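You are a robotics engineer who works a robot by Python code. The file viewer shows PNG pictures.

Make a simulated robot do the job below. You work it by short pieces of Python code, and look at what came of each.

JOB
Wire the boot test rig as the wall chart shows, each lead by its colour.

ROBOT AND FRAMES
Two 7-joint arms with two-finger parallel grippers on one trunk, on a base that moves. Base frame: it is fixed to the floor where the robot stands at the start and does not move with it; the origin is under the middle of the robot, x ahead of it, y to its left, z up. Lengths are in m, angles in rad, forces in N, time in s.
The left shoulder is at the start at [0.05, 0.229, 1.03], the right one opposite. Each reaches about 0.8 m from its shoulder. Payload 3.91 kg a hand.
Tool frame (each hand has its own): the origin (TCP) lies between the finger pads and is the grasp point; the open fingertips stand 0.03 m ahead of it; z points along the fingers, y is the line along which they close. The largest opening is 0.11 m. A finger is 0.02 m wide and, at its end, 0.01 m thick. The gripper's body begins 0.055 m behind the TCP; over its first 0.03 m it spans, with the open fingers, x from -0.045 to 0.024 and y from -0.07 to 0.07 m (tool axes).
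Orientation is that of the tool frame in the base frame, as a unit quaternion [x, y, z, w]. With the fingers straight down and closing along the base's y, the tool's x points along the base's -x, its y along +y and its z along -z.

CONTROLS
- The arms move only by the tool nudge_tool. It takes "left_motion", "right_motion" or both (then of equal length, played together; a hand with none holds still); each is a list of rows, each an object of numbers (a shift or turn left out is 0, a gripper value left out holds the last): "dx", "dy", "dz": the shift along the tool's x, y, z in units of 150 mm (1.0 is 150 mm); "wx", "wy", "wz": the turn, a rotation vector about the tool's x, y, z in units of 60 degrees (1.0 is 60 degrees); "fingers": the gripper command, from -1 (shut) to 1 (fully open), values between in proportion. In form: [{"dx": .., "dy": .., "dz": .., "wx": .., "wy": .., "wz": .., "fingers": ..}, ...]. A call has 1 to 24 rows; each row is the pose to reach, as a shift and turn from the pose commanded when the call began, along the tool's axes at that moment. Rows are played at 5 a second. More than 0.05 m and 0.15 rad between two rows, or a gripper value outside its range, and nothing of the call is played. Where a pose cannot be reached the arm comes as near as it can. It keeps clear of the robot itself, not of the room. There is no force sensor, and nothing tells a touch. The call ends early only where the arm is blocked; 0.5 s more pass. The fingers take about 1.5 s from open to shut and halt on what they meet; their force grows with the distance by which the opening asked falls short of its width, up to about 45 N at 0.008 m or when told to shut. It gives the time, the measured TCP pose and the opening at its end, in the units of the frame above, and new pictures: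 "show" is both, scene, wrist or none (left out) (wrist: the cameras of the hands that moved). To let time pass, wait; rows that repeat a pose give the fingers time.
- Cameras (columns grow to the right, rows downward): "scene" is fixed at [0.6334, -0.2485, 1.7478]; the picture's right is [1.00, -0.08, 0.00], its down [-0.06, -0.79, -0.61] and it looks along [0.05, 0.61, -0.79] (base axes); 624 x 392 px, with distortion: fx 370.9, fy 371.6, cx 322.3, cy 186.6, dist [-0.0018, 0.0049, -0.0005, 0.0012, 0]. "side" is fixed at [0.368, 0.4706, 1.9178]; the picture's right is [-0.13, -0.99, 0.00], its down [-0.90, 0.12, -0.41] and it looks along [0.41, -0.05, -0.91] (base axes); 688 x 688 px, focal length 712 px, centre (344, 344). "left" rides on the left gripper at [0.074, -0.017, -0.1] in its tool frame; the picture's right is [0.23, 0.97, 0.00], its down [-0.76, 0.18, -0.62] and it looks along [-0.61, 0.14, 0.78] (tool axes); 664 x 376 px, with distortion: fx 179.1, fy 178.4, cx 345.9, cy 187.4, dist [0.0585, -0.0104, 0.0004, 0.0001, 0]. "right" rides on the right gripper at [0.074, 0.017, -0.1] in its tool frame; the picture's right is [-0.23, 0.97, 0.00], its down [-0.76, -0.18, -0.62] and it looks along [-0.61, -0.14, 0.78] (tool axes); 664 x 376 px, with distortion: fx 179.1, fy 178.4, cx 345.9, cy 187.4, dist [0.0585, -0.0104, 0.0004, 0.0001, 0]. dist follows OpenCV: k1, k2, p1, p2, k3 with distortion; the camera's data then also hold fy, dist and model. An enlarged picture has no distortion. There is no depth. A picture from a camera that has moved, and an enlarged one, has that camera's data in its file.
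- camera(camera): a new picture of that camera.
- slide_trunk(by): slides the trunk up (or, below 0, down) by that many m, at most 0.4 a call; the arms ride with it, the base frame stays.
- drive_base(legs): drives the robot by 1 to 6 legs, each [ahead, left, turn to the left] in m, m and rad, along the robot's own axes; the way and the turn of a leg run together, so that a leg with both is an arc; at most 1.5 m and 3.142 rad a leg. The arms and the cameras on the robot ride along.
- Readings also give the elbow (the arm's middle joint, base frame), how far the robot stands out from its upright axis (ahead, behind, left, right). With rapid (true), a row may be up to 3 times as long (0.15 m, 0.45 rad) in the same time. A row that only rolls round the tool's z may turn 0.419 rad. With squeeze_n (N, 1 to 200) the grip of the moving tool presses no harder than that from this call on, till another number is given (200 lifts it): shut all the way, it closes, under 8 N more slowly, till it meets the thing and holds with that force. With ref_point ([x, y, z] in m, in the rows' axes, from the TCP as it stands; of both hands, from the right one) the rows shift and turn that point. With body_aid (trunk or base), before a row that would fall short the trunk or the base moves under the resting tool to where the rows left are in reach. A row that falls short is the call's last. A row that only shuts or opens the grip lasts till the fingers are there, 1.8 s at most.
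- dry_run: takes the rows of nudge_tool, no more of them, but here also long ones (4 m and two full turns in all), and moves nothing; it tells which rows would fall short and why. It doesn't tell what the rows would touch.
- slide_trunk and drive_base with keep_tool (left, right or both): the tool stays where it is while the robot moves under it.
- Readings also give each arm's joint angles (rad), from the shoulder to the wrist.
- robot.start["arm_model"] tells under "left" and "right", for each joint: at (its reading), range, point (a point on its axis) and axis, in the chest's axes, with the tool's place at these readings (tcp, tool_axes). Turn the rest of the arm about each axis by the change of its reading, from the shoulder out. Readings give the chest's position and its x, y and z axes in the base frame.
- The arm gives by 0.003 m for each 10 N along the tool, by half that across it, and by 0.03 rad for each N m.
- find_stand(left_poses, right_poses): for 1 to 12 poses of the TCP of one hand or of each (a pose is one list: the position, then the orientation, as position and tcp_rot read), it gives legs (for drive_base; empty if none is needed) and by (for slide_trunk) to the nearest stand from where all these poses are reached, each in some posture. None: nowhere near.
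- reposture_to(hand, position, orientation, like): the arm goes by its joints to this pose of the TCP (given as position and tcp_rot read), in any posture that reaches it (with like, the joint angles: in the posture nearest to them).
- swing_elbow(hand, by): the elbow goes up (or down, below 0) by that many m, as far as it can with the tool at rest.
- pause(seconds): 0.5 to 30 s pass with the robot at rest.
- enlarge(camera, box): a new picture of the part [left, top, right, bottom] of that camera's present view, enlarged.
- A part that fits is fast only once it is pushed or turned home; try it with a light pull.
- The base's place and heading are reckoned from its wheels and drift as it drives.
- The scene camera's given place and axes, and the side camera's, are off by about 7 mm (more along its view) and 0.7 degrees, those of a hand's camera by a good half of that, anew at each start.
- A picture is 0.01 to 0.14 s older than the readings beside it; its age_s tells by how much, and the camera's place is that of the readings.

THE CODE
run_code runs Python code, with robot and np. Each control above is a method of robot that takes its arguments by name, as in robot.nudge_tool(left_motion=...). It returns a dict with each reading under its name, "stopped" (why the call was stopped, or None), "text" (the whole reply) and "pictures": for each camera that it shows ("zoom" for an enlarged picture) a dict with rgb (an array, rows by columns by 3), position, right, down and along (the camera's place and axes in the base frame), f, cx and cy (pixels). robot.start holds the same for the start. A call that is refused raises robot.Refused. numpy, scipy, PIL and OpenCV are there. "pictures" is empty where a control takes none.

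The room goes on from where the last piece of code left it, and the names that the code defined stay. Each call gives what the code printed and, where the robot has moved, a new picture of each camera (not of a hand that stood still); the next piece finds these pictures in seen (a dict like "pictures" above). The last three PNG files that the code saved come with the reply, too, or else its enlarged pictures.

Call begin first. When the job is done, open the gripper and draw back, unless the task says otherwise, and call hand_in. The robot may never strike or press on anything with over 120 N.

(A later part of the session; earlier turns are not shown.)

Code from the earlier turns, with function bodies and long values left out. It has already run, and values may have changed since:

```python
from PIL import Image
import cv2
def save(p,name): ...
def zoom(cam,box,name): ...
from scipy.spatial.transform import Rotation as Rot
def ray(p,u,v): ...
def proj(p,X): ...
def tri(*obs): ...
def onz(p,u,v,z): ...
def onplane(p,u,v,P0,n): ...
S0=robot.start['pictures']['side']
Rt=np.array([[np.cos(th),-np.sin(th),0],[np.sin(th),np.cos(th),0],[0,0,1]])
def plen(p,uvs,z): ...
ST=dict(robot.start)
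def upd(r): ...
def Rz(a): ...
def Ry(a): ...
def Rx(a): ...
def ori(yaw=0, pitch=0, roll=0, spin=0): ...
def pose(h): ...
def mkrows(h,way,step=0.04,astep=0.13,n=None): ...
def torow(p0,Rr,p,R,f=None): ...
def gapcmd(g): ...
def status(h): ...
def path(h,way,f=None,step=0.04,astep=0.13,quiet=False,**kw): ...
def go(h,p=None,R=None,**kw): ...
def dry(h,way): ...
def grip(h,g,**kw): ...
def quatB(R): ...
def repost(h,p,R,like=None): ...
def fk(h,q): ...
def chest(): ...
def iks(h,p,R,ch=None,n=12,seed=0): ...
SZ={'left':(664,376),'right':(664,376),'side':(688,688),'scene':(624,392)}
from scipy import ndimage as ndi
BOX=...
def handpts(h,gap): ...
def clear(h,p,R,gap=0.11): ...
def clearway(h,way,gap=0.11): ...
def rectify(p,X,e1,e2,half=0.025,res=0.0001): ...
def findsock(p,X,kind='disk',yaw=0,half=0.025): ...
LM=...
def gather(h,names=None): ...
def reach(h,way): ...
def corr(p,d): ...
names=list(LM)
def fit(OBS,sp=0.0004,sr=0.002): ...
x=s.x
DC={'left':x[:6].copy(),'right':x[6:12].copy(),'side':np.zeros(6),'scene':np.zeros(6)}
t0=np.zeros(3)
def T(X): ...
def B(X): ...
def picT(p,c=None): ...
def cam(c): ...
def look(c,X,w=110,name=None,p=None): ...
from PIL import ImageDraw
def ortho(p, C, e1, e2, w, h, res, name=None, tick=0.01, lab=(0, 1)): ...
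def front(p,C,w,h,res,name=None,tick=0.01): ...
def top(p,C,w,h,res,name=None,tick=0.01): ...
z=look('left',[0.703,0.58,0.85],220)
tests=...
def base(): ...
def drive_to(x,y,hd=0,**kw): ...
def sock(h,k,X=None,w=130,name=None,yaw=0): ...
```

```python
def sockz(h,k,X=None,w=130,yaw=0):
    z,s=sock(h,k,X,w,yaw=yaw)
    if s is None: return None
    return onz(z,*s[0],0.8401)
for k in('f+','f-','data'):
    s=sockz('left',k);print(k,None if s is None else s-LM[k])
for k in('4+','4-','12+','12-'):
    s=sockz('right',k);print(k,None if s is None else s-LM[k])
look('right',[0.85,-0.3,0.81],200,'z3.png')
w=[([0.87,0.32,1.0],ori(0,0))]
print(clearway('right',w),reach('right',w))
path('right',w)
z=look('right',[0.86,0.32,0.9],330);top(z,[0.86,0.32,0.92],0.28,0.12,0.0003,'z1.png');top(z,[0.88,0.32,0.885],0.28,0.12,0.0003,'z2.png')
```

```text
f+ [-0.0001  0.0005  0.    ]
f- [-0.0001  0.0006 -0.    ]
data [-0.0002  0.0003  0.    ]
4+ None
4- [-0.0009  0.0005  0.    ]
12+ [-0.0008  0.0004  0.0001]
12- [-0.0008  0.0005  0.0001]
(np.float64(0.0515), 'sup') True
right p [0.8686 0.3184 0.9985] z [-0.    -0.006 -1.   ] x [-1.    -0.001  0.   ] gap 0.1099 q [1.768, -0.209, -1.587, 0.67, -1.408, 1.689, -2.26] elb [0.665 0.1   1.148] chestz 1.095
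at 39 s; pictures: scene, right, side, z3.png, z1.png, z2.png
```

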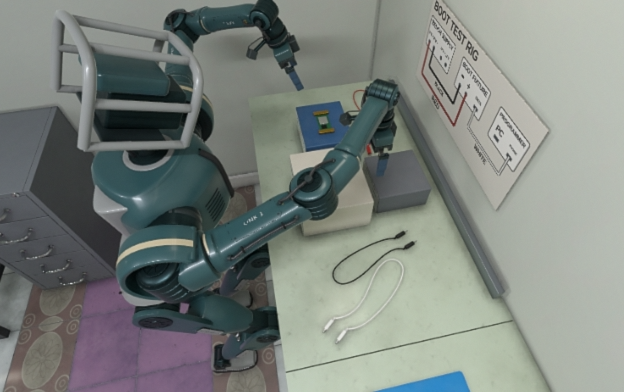

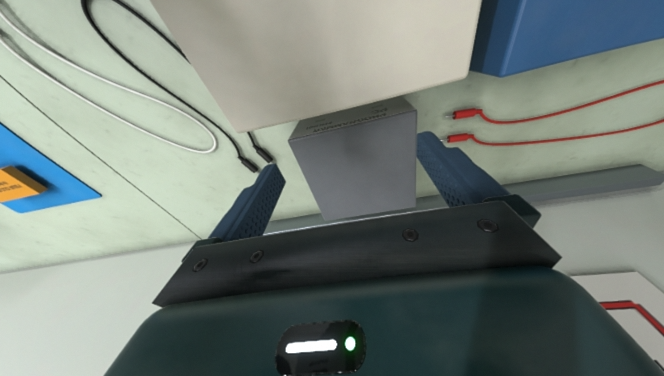

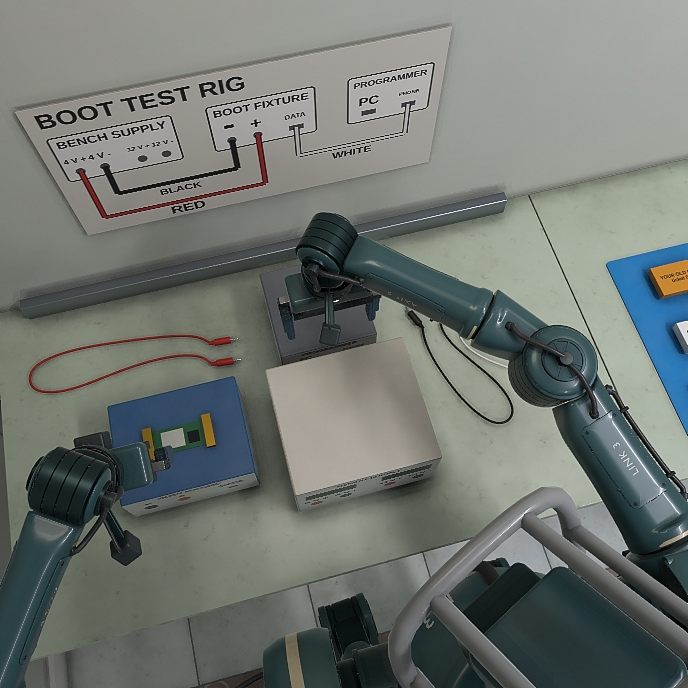

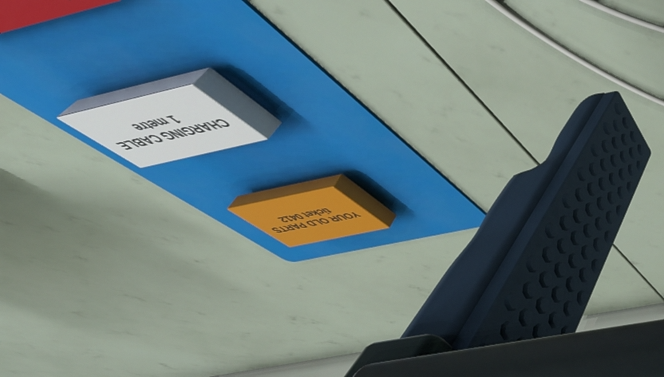

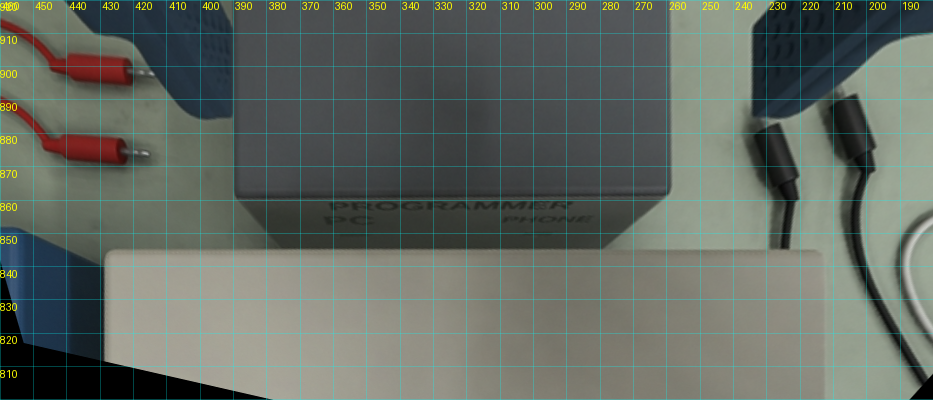

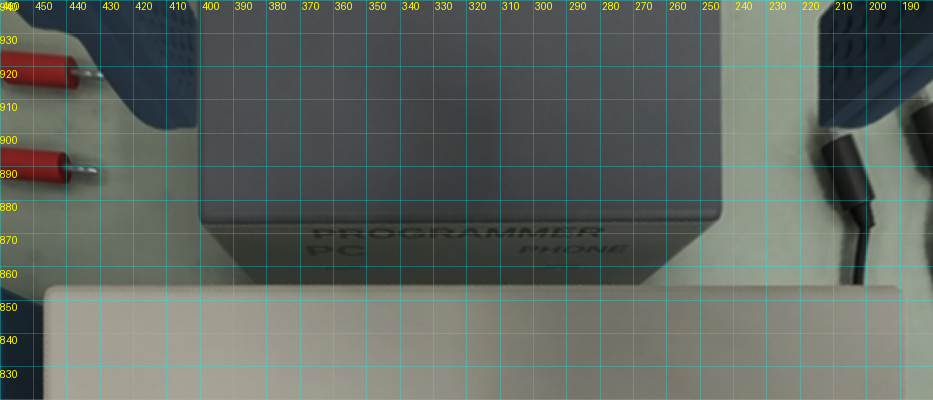

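```python
go('right',[0.866,0.32,0.927],ori(0,0),step=0.02)
go('right',[0.858,0.32,0.927],ori(0,0),step=0.004)
go('right',[0.849,0.32,0.927],ori(0,0),step=0.002)
z=look('right',[0.845,0.32,0.92],400);top(z,[0.84,0.32,0.92],0.28,0.1,0.0003,'z1.png')
```

```text
right p [0.8685 0.3224 0.93  ] z [ 0.004  0.002 -1.   ] x [-1.    -0.001 -0.004] gap 0.1099 q [1.649, -0.182, -1.637, 0.75, -1.459, 1.567, -2.218] elb [0.671 0.094 1.115] chestz 1.095
right p [0.8561 0.3183 0.9264] z [-0.004  0.006 -1.   ] x [-1.    -0.001  0.004] gap 0.1099 q [1.649, -0.134, -1.637, 0.857, -1.457, 1.56, -2.161] elb [0.675 0.077 1.115] chestz 1.095
right p [0.8552 0.3191 0.9266] z [ 0.004 -0.002 -1.   ] x [-1.    -0.001 -0.004] gap 0.1099 q [1.653, -0.127, -1.639, 0.885, -1.463, 1.559, -2.14] elb [0.676 0.078 1.117] chestz 1.0931
at 42 s; pictures: scene, right, side, z1.png
```

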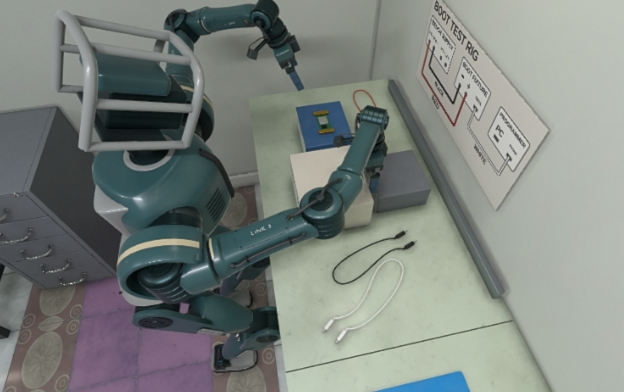

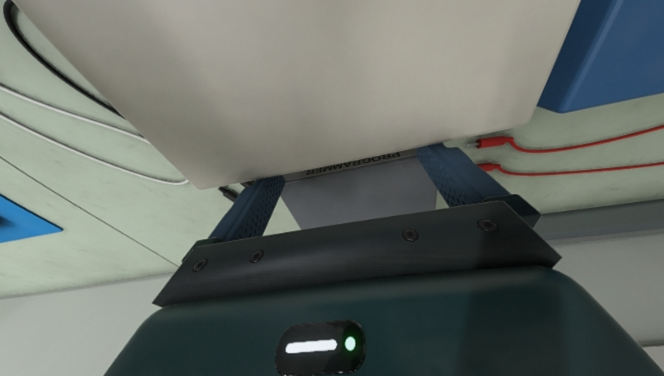

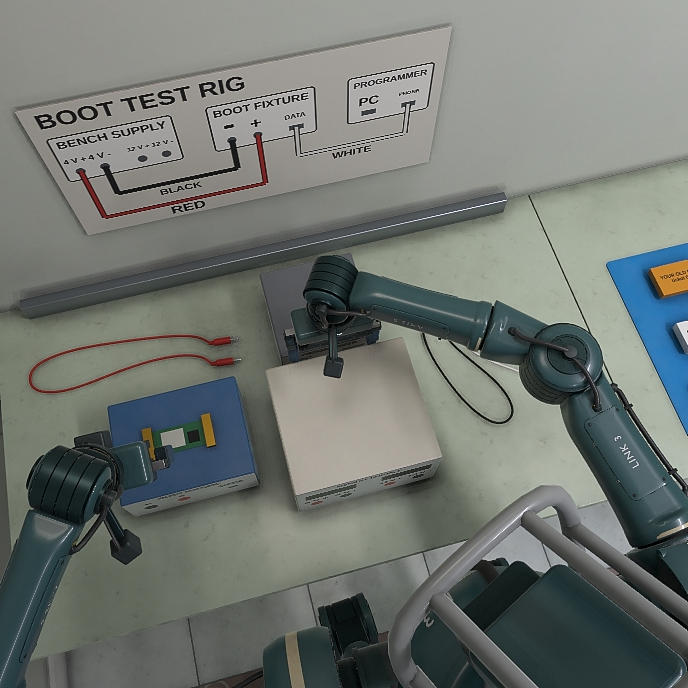

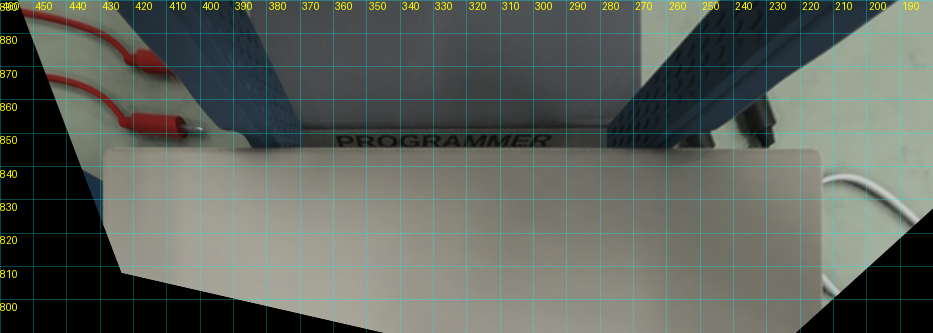

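```python
go('right',[0.867,0.32,0.927],ori(0,0),step=0.004)
def fine(h,p,R,n=3,tol=0.0008,rt=0.006,step=0.01,**kw):
    for i in range(n):
        a,b=pose(h)
        if np.linalg.norm(a-p)<tol and np.linalg.norm(Rot.from_matrix(b.T@R).as_rotvec())<rt:break
        go(h,p,R,step=step,quiet=True,**kw)
    status(h)
fine('right',np.array([0.8595,0.322,0.927]),ori(0,0))
go('right',[0.8595,0.322,0.912],ori(0,0),step=0.004)
go('right',[0.8595,0.322,0.898],ori(0,0),step=0.004)
```

```text
right p [0.8607 0.3215 0.9276] z [-0.004 -0.004 -1.   ] x [-1.    -0.001  0.004] gap 0.1099 q [1.649, -0.166, -1.639, 0.801, -1.457, 1.571, -2.185] elb [0.673 0.088 1.114] chestz 1.0935
right p [0.8583 0.3224 0.9248] z [-0.002 -0.006 -1.   ] x [-1.     0.005  0.002] gap 0.1099 q [1.648, -0.159, -1.641, 0.822, -1.461, 1.569, -2.166] elb [0.674 0.086 1.114] chestz 1.0935
right p [0.8593 0.3204 0.9124] z [ 0.     0.004 -1.   ] x [-1.    -0.007 -0.   ] gap 0.1099 q [1.625, -0.152, -1.649, 0.829, -1.471, 1.541, -2.176] elb [0.673 0.085 1.108] chestz 1.0935
right p [0.8612 0.3222 0.8985] z [ 0.002 -0.    -1.   ] x [-1.     0.001 -0.002] gap 0.1099 q [1.602, -0.159, -1.663, 0.824, -1.485, 1.518, -2.168] elb [0.676 0.087 1.102] chestz 1.0935
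at 48 s; pictures: scene, right, side
```

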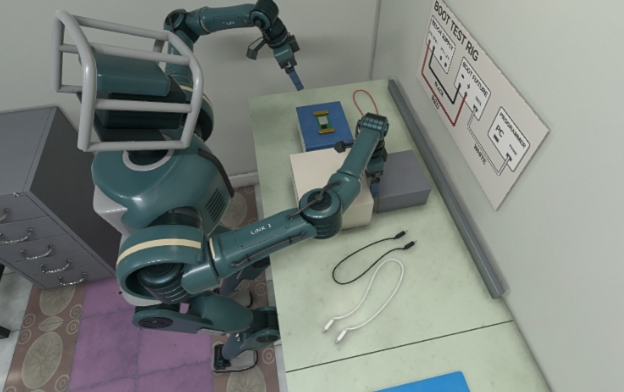

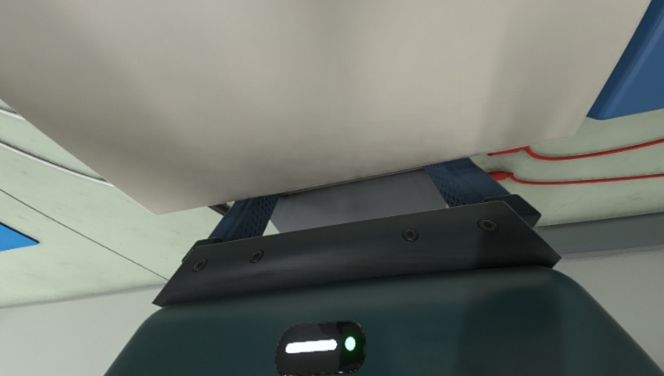

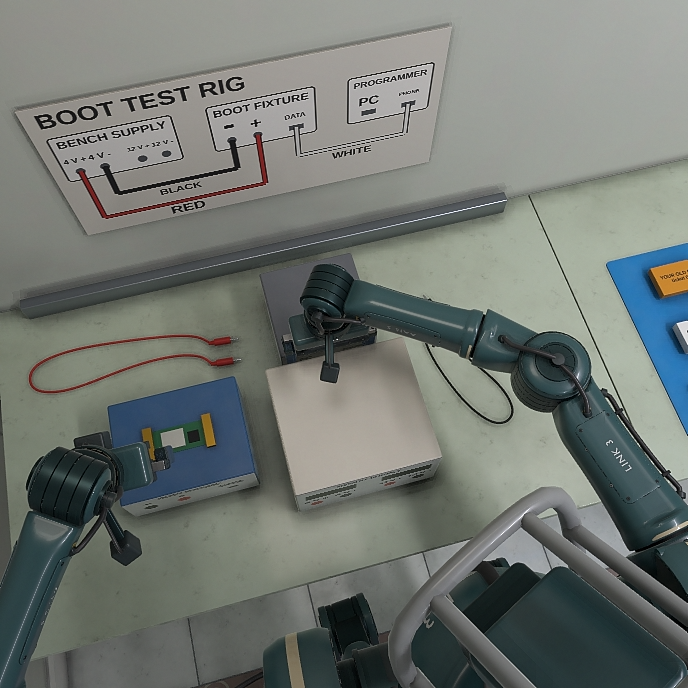

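```python
def rel(h,d=(0,0,0),w=(0,0,0),n=None,step=0.004,f=None,quiet=False,hold=0,**kw):
    # relative move, d and w (deg) in bench axes
    p0,Rr=pose(h);d=np.array(d,float);w=np.radians(np.array(w,float))
    n=n or min(24-hold,max(1,int(np.ceil(max(np.linalg.norm(d)/step,np.linalg.norm(w)/0.1)))))
    rows=[torow(p0,Rr,p0+d*i/n,Rot.from_rotvec(w*i/n).as_matrix()@Rr,f) for i in range(1,n+1)]
    rows+=[rows[-1]]*hold
    r=upd(robot.nudge_tool(**{h+'_motion':rows},**kw))
    p1,R1=pose(h)
    if not quiet: print(h,'moved',(p1-p0)*1000,'rot',np.degrees(Rot.from_matrix(R1@Rr.T).as_rotvec()).round(2),'at',p1,'gap',ST[h+'_finger_gap'],'chestz',ST['chest position'][2])
    return r
rel('right',[0.005,0,0],step=0.002)
rel('right',[0.004,0,0],step=0.002)
z=look('side',[0.95,0.32,0.88],180,'z1.png')
```

```text
right moved [0.7197 0.1094 0.6   ] rot [0.01 0.11 0.57] at [0.8619 0.3223 0.8991] gap 0.1096 chestz 1.0928
right moved [ 3.1282  0.8091 -0.1   ] rot [ 0.26  0.44 -0.46] at [0.8651 0.3231 0.899 ] gap 0.11 chestz 1.0928
at 49 s; pictures: scene, right, side, z1.png
```

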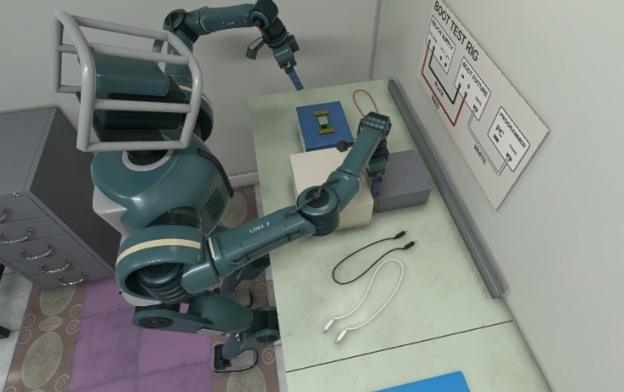

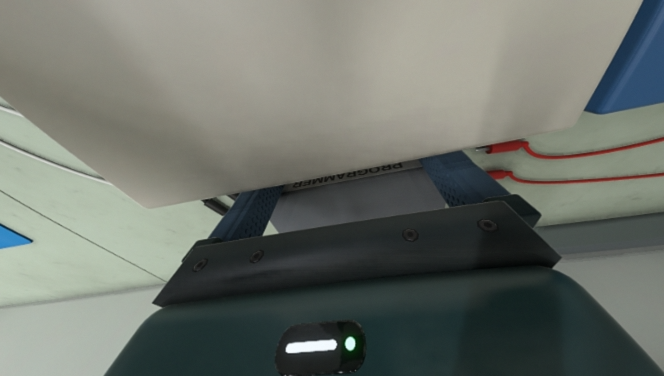

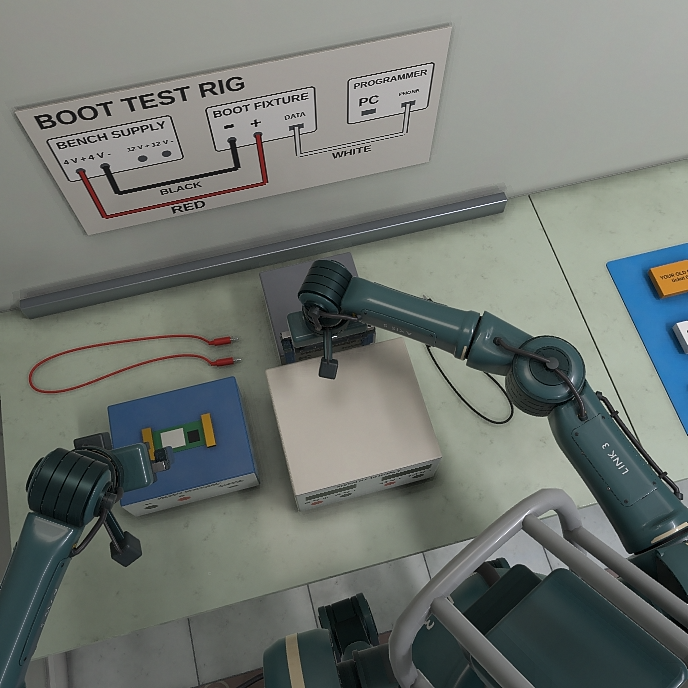

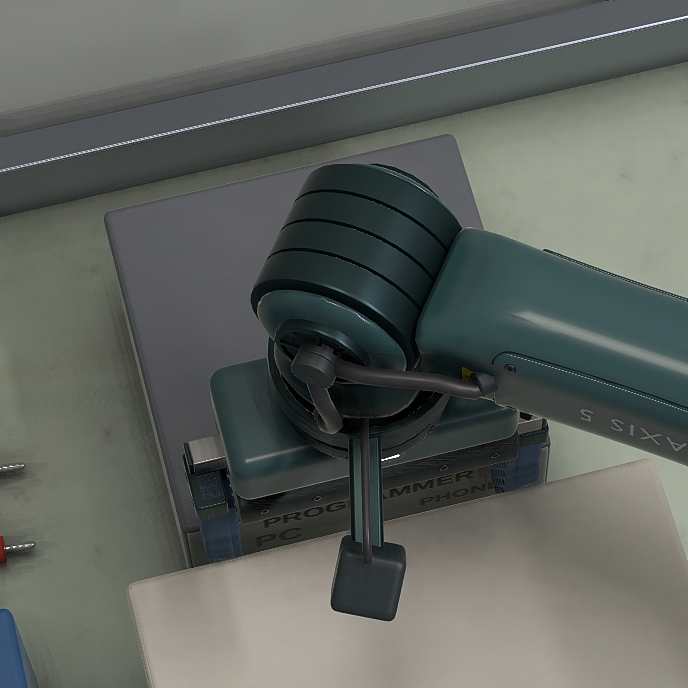

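```python
S0T=picT(S0)
def progback(p):
    # back edge of programmer's top along two y lines, in side picture
    out=[]
    for y in(0.385,0.26):
        xs=np.arange(1.0,1.10,0.0002);uv=proj(p,np.stack([xs,xs*0+y,xs*0+0.886],1))-0.5
        g=ndi.map_coordinates(p['rgb'][...,1].astype(float)-p['rgb'][...,2],[uv[:,1],uv[:,0]],order=1)
        g=ndi.gaussian_filter1d(g,3);th_=(g[:100].mean()+g.max())/2
        out.append(xs[np.argmax(g>th_)])
    return np.array(out)
print(progback(S0T),progback(z))
rel('right',[0.003,0,0],step=0.001)
z=look('side',[0.98,0.32,0.88],180);print(progback(z))
```

```text
[1.0332 1.0342] [1.0356 1.036 ]
right moved [0.7476 1.114  0.8   ] rot [-0.12 -0.11  0.11] at [0.8658 0.3242 0.8998] gap 0.11 chestz 1.0928
[1.0372 1.0376]
at 50 s; pictures: scene, side, 229_zoom.png
```

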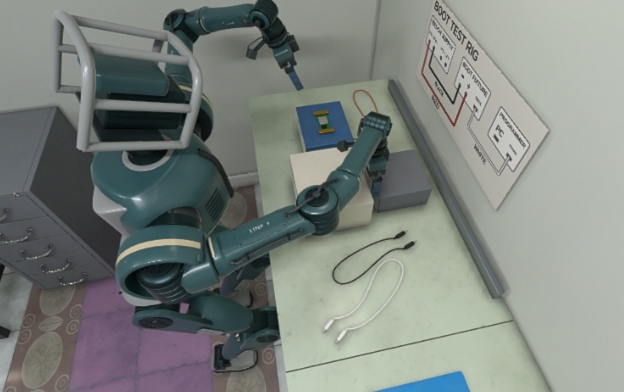

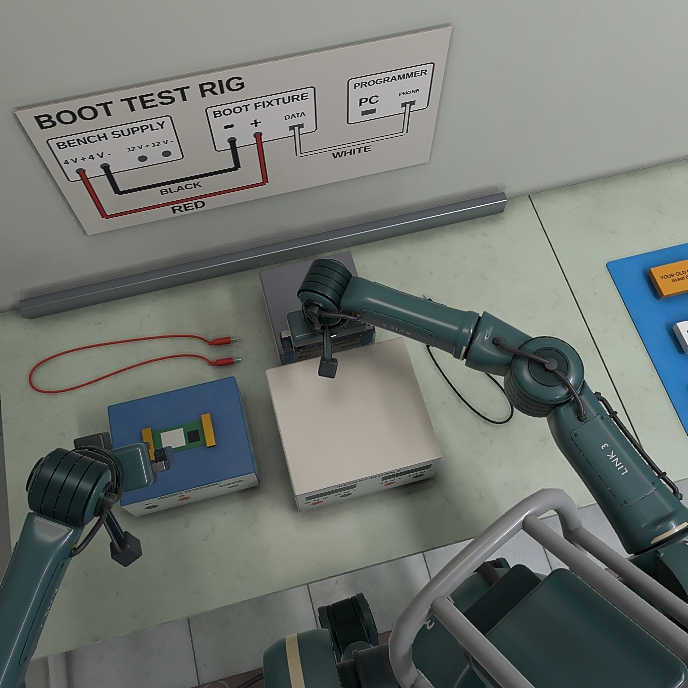

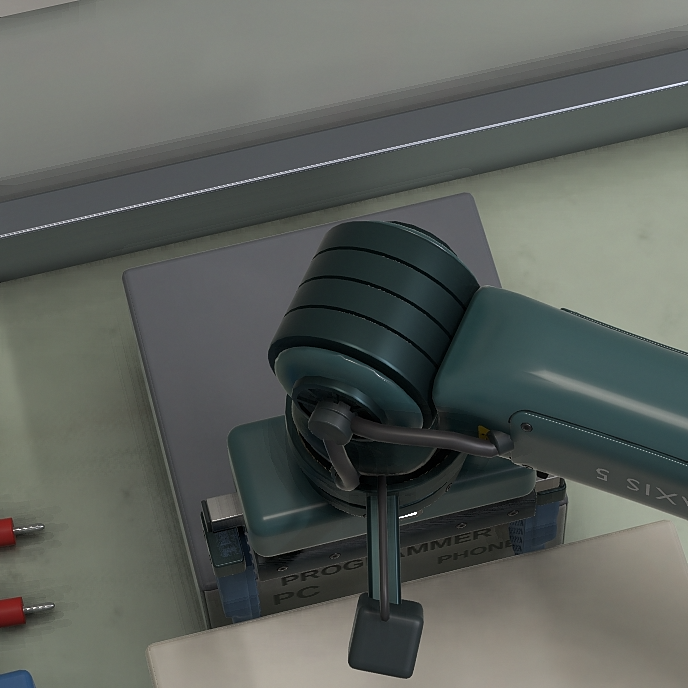

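```python
def progback(p,x0=1.0):
    out=[]
    for y in(0.39,0.255):
        xs=np.arange(x0,x0+0.07,0.0002);uv=proj(p,np.stack([xs,xs*0+y,xs*0+0.886],1))-0.5
        g=ndi.map_coordinates(p['rgb'][...,1].astype(float)-p['rgb'][...,2],[uv[:,1],uv[:,0]],order=1)
        g=ndi.gaussian_filter1d(g,3);th_=g[:40].mean()+7
        out.append(xs[np.argmax(g>th_)])
    return np.array(out)
rel('right',[0.008,0,0],step=0.002)
z=look('side',[0.98,0.32,0.88],180);print(progback(z,1.02))
if pose('right')[0][0]>0.871:
    rel('right',[0.02,0,0],step=0.002)
    z=look('side',[0.98,0.32,0.88],180,'z1.png');print(progback(z,1.04))
```

```text
right moved [ 9.4255 -0.4009 -0.5   ] rot [-0.11  0.01  0.11] at [0.8752 0.3238 0.8993] gap 0.11 chestz 1.0928
[1.02   1.0476]
right moved [19.1382 -0.1329  0.3   ] rot [ 0.11 -0.01 -0.23] at [0.8944 0.3237 0.8996] gap 0.11 chestz 1.0928
[1.1004 1.0958]
at 53 s; pictures: scene, right, side, z1.png
```

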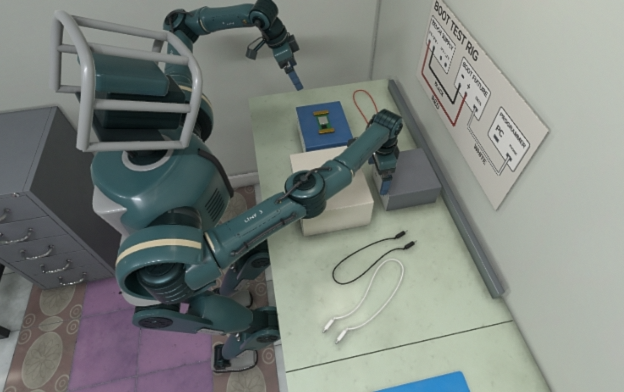

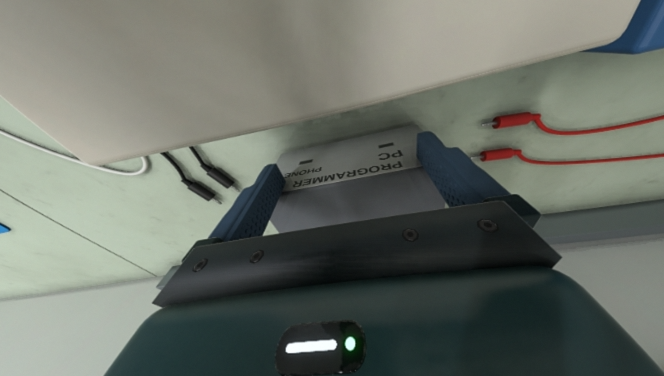

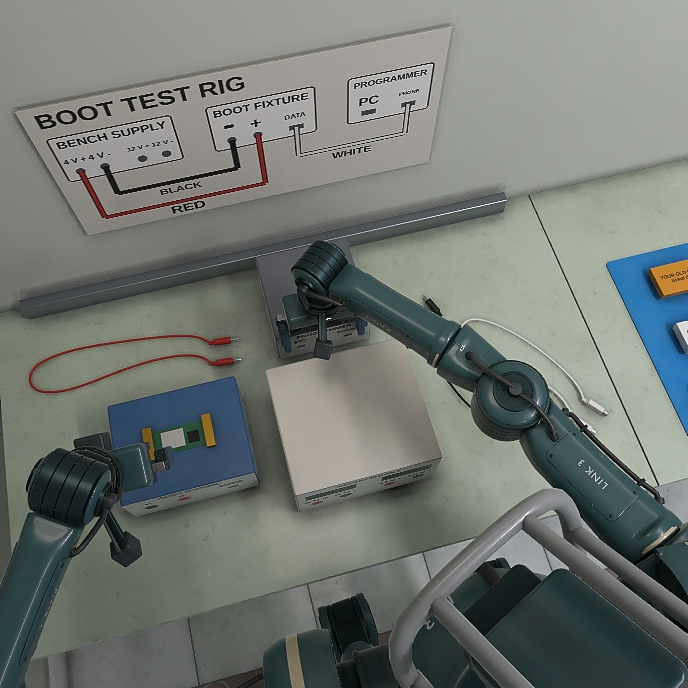

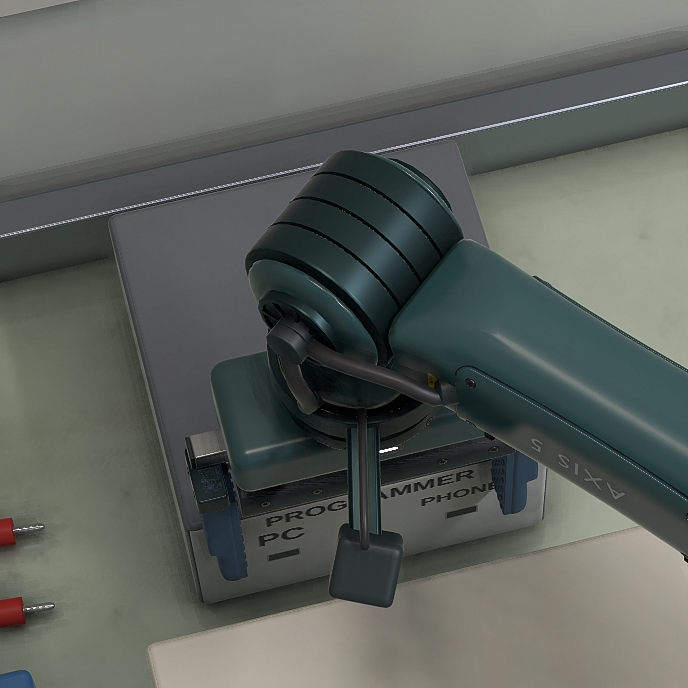

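```python
p,R=pose('right');print(ST['right_joint angles'],reach('right',[(p+[0.01,0,0],R)]))
rel('right',[0.010,0,0],step=0.002)
rel('right',[-0.022,0,0.0],step=0.005)
status('right')
rel('right',[0,0,0.03],step=0.01)
z=look('right',[0.916,0.32,0.85],200)
for k,uv in{'a':[0.916,0.28,0.84]}.items(): front(z,[0.916,0.32,0.85],0.2,0.11,0.00025,'z1.png')
top(z,[0.916,0.32,0.886],0.2,0.06,0.00025,'z2.png')
```

```text
right hand would fall short: row 1 (row 1: joint 2 at its end (1 is at the shoulder); short by 0.007 m and 0.0 rad; no clear posture reaches the last pose from here; it does with the base 0.1 m ahead and 0.0 to the left; it does with the tool turned by [0.419, -0.314, 0.0] rad about the base axes; with body_aid the robot looks for a place from which the rows are in reach)
[1.578, -0.361, -1.658, 0.346, -1.477, 1.552, -2.443] False
right moved [ 3.3114 -0.1217  0.3   ] rot [ 0.11 -0.01 -0.  ] at [0.8977 0.3236 0.8999] gap 0.11 chestz 1.0928
right moved [-17.584   -2.6875  -1.3   ] rot [-0.16 -0.68 -0.12] at [0.8801 0.3209 0.8986] gap 0.11 chestz 1.0894
right p [0.8801 0.3209 0.8986] z [ 0.006  0.002 -1.   ] x [-1.     0.001 -0.006] gap 0.11 q [1.58, -0.225, -1.602, 0.642, -1.541, 1.553, -2.279] elb [0.671 0.107 1.092] chestz 1.0894
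right moved [-0.3205  0.646  31.    ] rot [0. 0. 0.] at [0.8798 0.3215 0.9296] gap 0.11 chestz 1.0893
at 57 s; pictures: scene, right, side, z1.png, z2.png
```

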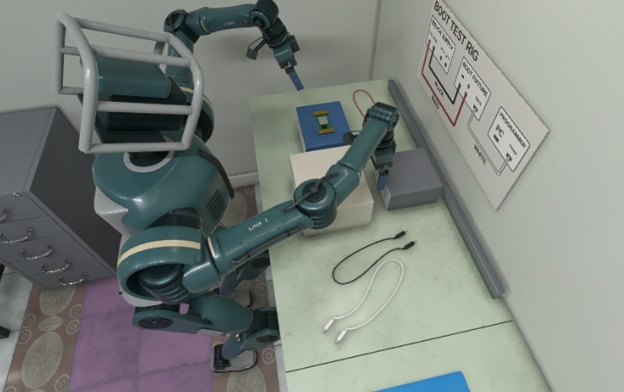

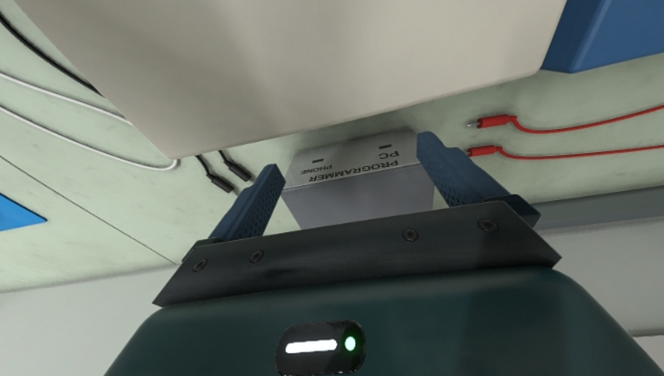

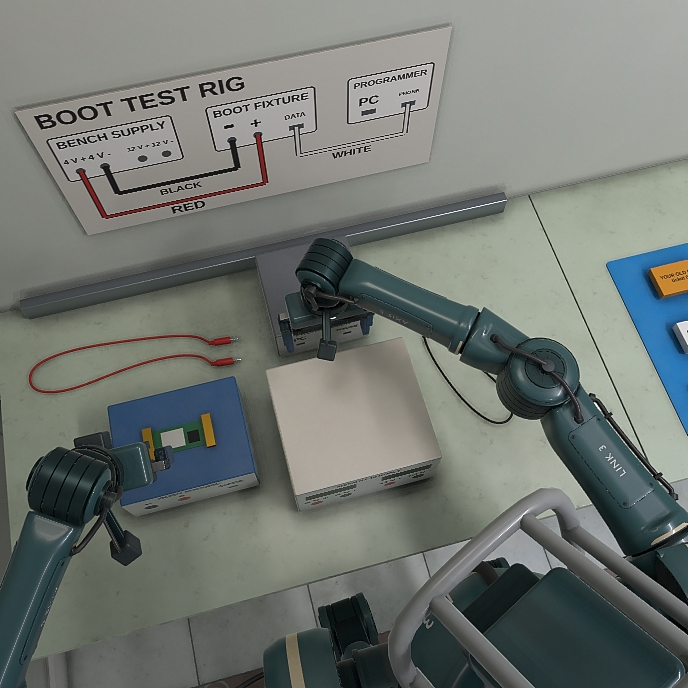

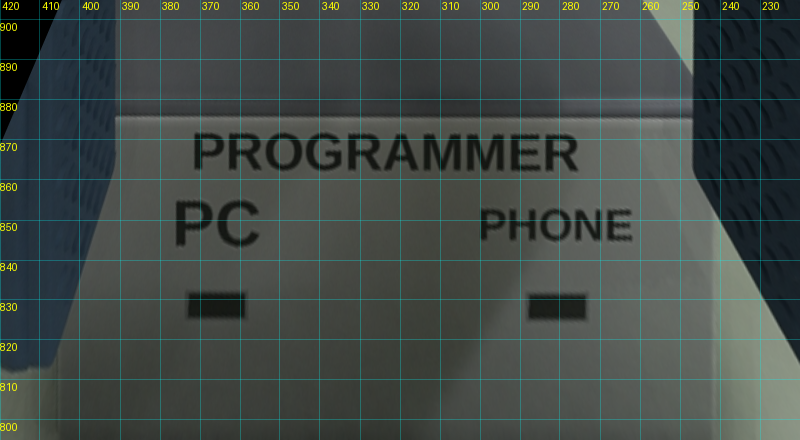

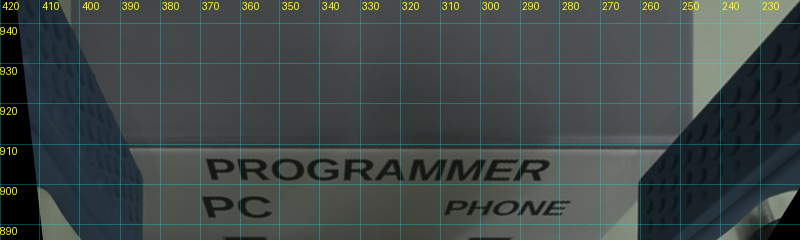

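```python
path('right',[([0.86,0.31,1.0],ori(0,0)),([0.75,0.10,1.0],ori(0,0))])
BOX['prog']=[0.909,1.07,0.243,0.403,0.886]
z=zoom('scene',[100,150,300,392],'z1.png');z=picT(z)
I=Image.fromarray(z['rgb']);d=ImageDraw.Draw(I)
for xx,c in[(0.32,'red'),(0.42,'yellow'),(0.47,'cyan'),(0.52,'white')]:
    uv=proj(z,[[xx,0.25,zz] for zz in(0.6,0.7,0.8,0.9,1.0,1.1)])
    d.line([tuple(a) for a in uv],fill=c)
    for a in uv:d.ellipse([a[0]-2,a[1]-2,a[0]+2,a[1]+2],fill=c)
I.save('z1.png')
tests={'push':('right',[0.907,0.32,0.9],ori(0,0)),'pushL':('left',[0.907,0.32,0.9],ori(0,0)),'phone':('right',[0.90,0.283,0.865],ori(0,0)),'white':('right',[0.69,-0.07,0.835],ori(-138,0)),'obs':('left',[0.88,0.48,0.93],ori(-90,40))}
for ch in([0.32,0.25,1.09],[0.32,0.35,1.07],[0.36,0.30,1.07],[0.36,0.35,1.07]):
    print(ch)
    for k,(h,p,R) in tests.items():
        o=iks(h,p,R,ch,n=5);print('  ',k,[(round(a,2),b.round(1),c.round(2)) for a,b,c in o[:2]])
```

```text
right p [0.7515 0.1011 0.9992] z [ 0.008  0.001 -1.   ] x [-1.     0.003 -0.008] gap 0.11 q [1.695, 0.688, -1.414, 1.848, -1.417, 1.766, -1.963] elb [ 0.621 -0.162  1.127] chestz 1.092
[0.32, 0.25, 1.09]
   push []
   pushL [(np.float64(0.51), array([ 1.6,  0.2, -1.7,  1. , -1.4,  1.5, -2.4]), array([0.68, 0.51, 1.11]))]
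   phone [(np.float64(0.25), array([ 1.5, -0.1, -1.7,  0.6, -1.5,  1.5, -2.4]), array([0.67, 0.09, 1.08]))]
   white [(np.float64(0.42), array([ 1.3,  1.3, -1.5,  2.1, -1.7,  1.4,  0.1]), array([ 0.47, -0.27,  1.06]))]
   obs [(np.float64(0.68), array([ 1.5,  0.8, -1.5,  1.2, -0.9,  1.3,  1.9]), array([0.59, 0.69, 1.08])), (np.float64(0.21), array([ 2. , -0.2,  2.3,  1.2,  1.4,  1.6,  0.8]), array([0.66, 0.43, 1.19]))]
[0.32, 0.35, 1.07]
   push [(np.float64(0.46), array([ 1.7,  0.1, -1.7,  0.8, -1.4,  1.5, -2.4]), array([0.68, 0.12, 1.1 ]))]
   pushL [(np.float64(0.23), array([ 1.6, -0.2, -1.7,  0.6, -1.4,  1.6, -2.4]), array([0.67, 0.51, 1.09]))]
   phone [(np.float64(0.53), array([ 1.6,  0.2, -1.7,  1. , -1.5,  1.5, -2.3]), array([0.68, 0.08, 1.08]))]
   white [(np.float64(0.56), array([-0.5,  2. ,  0.1,  2. , -1.4,  1.1, -0.3]), array([ 0.44, -0.17,  1.16])), (np.float64(0.53), array([ 1.1,  1.5, -1.3,  2. , -1.7,  1.5, -0.3]), array([ 0.41, -0.19,  1.06]))]
   obs [(np.float64(0.8), array([ 1.6,  0.7, -1.5,  1.3, -1. ,  1.2,  2.1]), array([0.62, 0.76, 1.07])), (np.float64(0.03), array([ 2.1, -0.3,  2.5,  1.3,  1.4,  1.5,  0.9]), array([0.63, 0.48, 1.2 ]))]
[0.36, 0.3, 1.07]
   push [(np.float64(0.42), array([ 1.7,  0. , -1.7,  1. , -1.4,  1.5, -2.2]), array([0.72, 0.09, 1.1 ]))]
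   pushL [(np.float64(0.51), array([ 1.7,  0.1, -1.7,  1.1, -1.4,  1.5, -2.2]), array([0.72, 0.55, 1.11]))]
   phone [(np.float64(0.55), array([ 1.6,  0.1, -1.7,  1.1, -1.4,  1.5, -2.2]), array([0.72, 0.05, 1.09]))]
   white [(np.float64(0.33), array([-0.4,  1.9,  0. ,  2.2, -1.5,  1.1, -0.1]), array([ 0.47, -0.22,  1.16])), (np.float64(0.33), array([ 1. ,  1.5, -1.1,  2.2, -1.7,  1.5, -0.1]), array([ 0.44, -0.24,  1.06]))]
   obs [(np.float64(0.79), array([ 1.6,  0.9, -1.5,  1.5, -1. ,  1.2,  2.1]), array([0.62, 0.76, 1.07])), (np.float64(0.03), array([ 2.2, -0.3,  2.5,  1.5,  1.3,  1.5,  0.7]), array([0.67, 0.45, 1.23]))]
[0.36, 0.35, 1.07]
   push [(np.float64(0.51), array([ 1.7,  0.2, -1.7,  1.1, -1.4,  1.5, -2.2]), array([0.72, 0.09, 1.11]))]
   pushL [(np.float64(0.38), array([ 1.7, -0. , -1.7,  1. , -1.4,  1.5, -2.2]), array([0.72, 0.55, 1.1 ]))]
   phone [(np.float64(0.56), array([ 1.6,  0.3, -1.8,  1.3, -1.4,  1.4, -2.2]), array([0.71, 0.05, 1.09]))]
   white [(np.float64(0.43), array([-0.1,  1.8, -0.2,  2.1, -1.5,  1.2, -0.2]), array([ 0.43, -0.18,  1.13])), (np.float64(0.13), array([-0.4,  1.4,  0.3,  2.1,  1.4, -1.6,  2.9]), array([ 0.41, -0.19,  1.03]))]
   obs [(np.float64(0.83), array([ 1.6,  0.8, -1.6,  1.5, -1. ,  1.1,  2.2]), array([0.64, 0.79, 1.07])), (np.float64(0.0), array([ 2.2, -0.4,  2.6,  1.5,  1.4,  1.5,  0.8]), array([0.66, 0.47, 1.22]))]
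at 59 s; pictures: scene, right, side, z1.png
```

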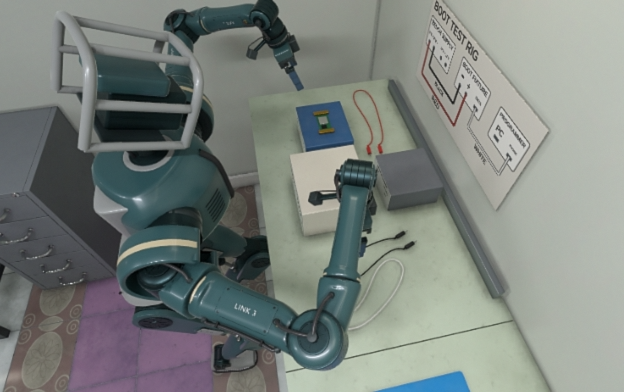

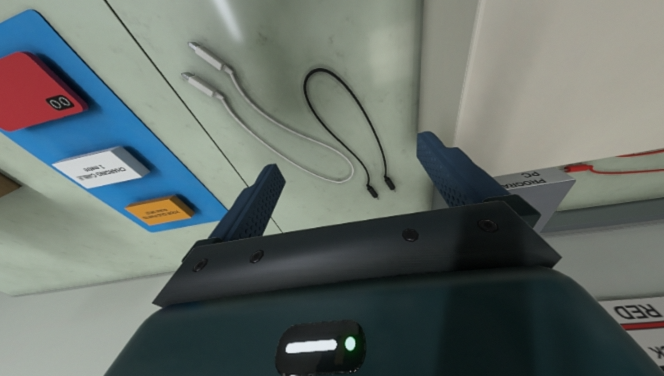

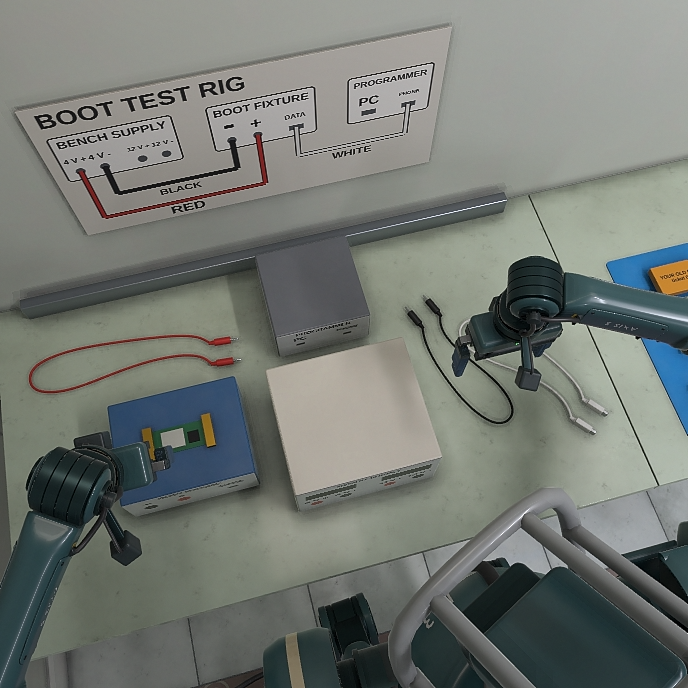

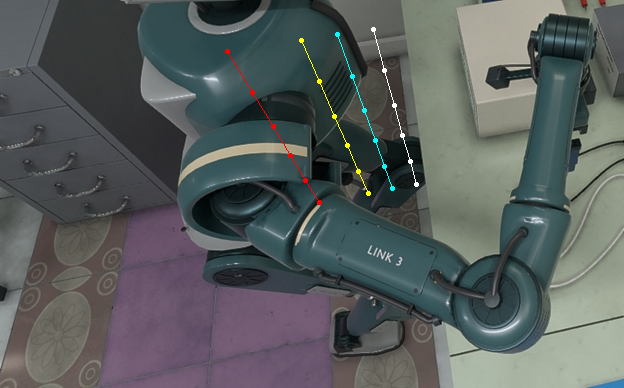

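```python
upd(robot.slide_trunk(by=-0.02))
go('left',[0.68,0.53,1.05],ori(0,15))
drive_to(0.32,0.35)
for k in('f+','f-','data'):
    s=sockz('left',k);print(k,None if s is None else s-LM[k])
w=[([0.88,0.323,0.99],ori(0,0)),([0.885,0.323,0.898],ori(0,0))]
print(clearway('right',w),reach('right',w+[([0.91,0.323,0.898],ori(0,0))]))
path('right',w,step=0.025)
LM['phone']=np.array([0.909,0.283,0.84]);LM['pc']=np.array([0.909,0.363,0.84])
for k in('phone','pc'): print(k,sockz('right',k))
```

```text
left p [0.6778 0.5295 1.0467] z [ 0.256  0.004 -0.967] x [-0.967 -0.001 -0.256] gap 0.1102 q [-0.192, 2.059, 0.607, 2.229, -1.162, 1.391, -2.265] elb [0.422 0.745 1.224] chestz 1.0749
[ 0.3208  0.3458 -0.0034] [0.475, 0.295, 0.571, 0.472]
f+ [-0.0004  0.0008  0.    ]
f- [-0.0004  0.0007 -0.    ]
data [-0.0005  0.0008  0.    ]
(np.float64(0.014), 'prog') True
right p [0.8839 0.3219 0.8995] z [-0.    -0.002 -1.   ] x [-1.     0.001  0.   ] gap 0.11 q [1.58, 0.117, -1.532, 1.021, -1.585, 1.611, -2.243] elb [0.682 0.103 1.081] chestz 1.0737
phone [0.9094 0.2837 0.8401]
pc [0.9095 0.3636 0.8401]
at 65 s; pictures: scene, right, left, side, 256_zoom.png, 260_zoom.png, 262_zoom.png
```

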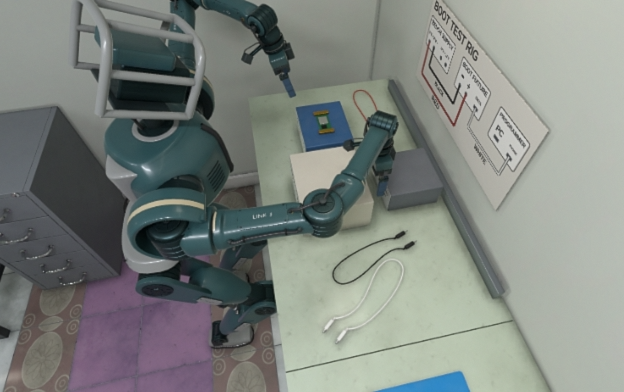

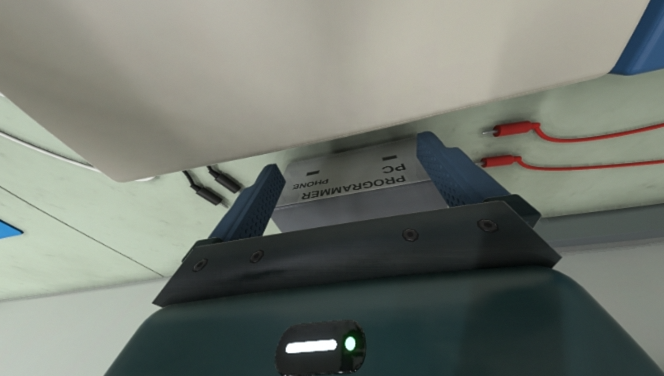

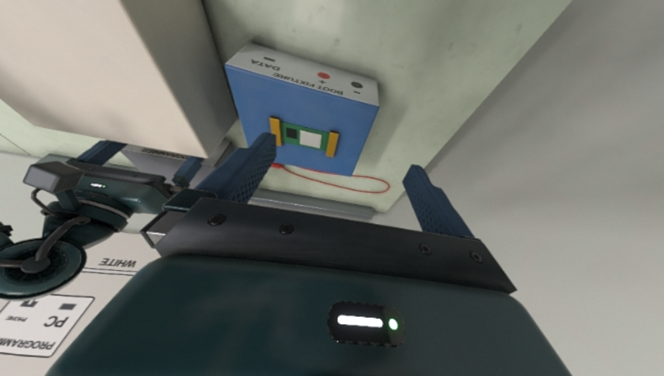

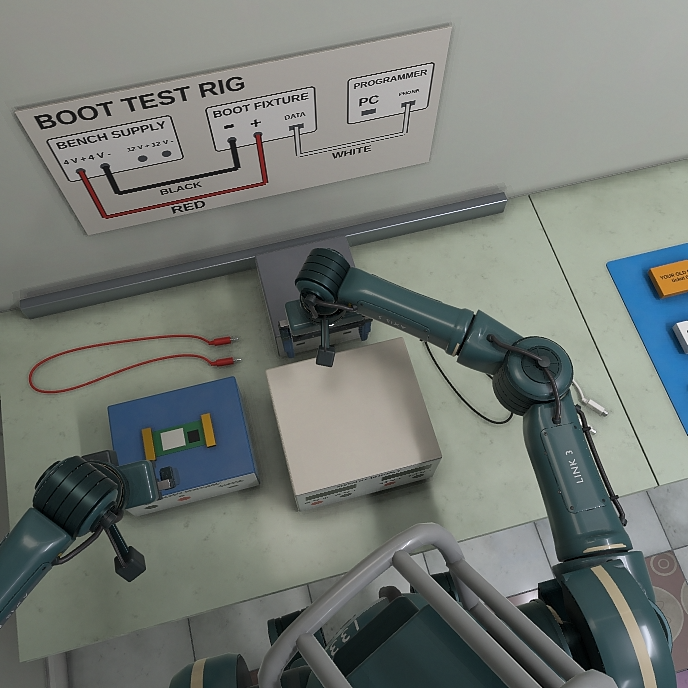

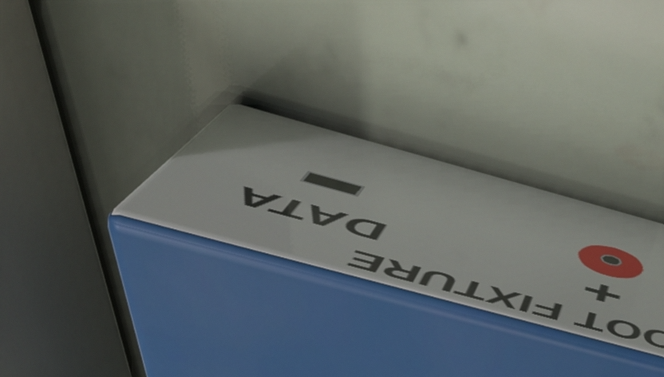

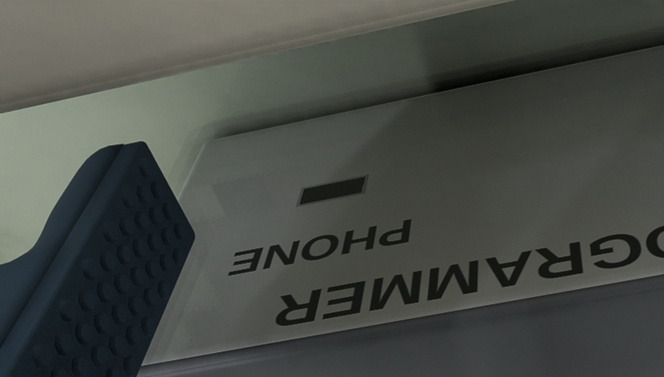

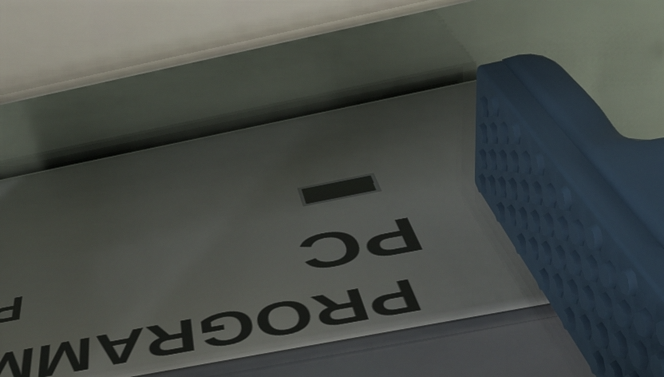

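```python
rel('right',[0.023,0,0],step=0.002)
if pose('right')[0][0]<0.9035: rel('right',[0.002,0,0],step=0.001)
rel('right',[-0.025,0,0],step=0.005)
for k in('phone','pc'):
    LM[k]=sockz('right',k,LM[k]+[0.006,0,0]);print(k,LM[k])
BOX['prog'][0]=LM['phone'][0]
w=[([0.88,0.32,0.99],ori(0,0)),([0.78,0.05,0.99],ori(-30,0)),([0.70,-0.05,0.92],ori(-138,0))]
print(clearway('right',w),reach('right',w))
path('right',w)
zw=look('right',[0.68,-0.06,0.815],130,'z2.png');top(zw,[0.68,-0.06,0.819],0.11,0.09,0.00015,'z1.png')
```

```text
right moved [20.2367  2.146   0.3   ] rot [ 0.03  0.46 -0.11] at [0.9041 0.324  0.8998] gap 0.11 chestz 1.073
right moved [-20.8905  -0.9533  -0.6   ] rot [ 0.08 -0.58  0.11] at [0.8832 0.3231 0.8992] gap 0.11 chestz 1.0746
phone [0.9134 0.2847 0.8401]
pc [0.914  0.3645 0.8401]
(np.float64(0.0217), 'prog') True
right p [ 0.6999 -0.0516  0.9189] z [-0.006  0.    -1.   ] x [ 0.746  0.666 -0.005] gap 0.11 q [1.525, 1.424, -1.421, 1.96, -1.532, 1.676, -0.197] elb [ 0.434 -0.185  1.078] chestz 1.0779
at 75 s; pictures: scene, right, side, z2.png, z1.png
```

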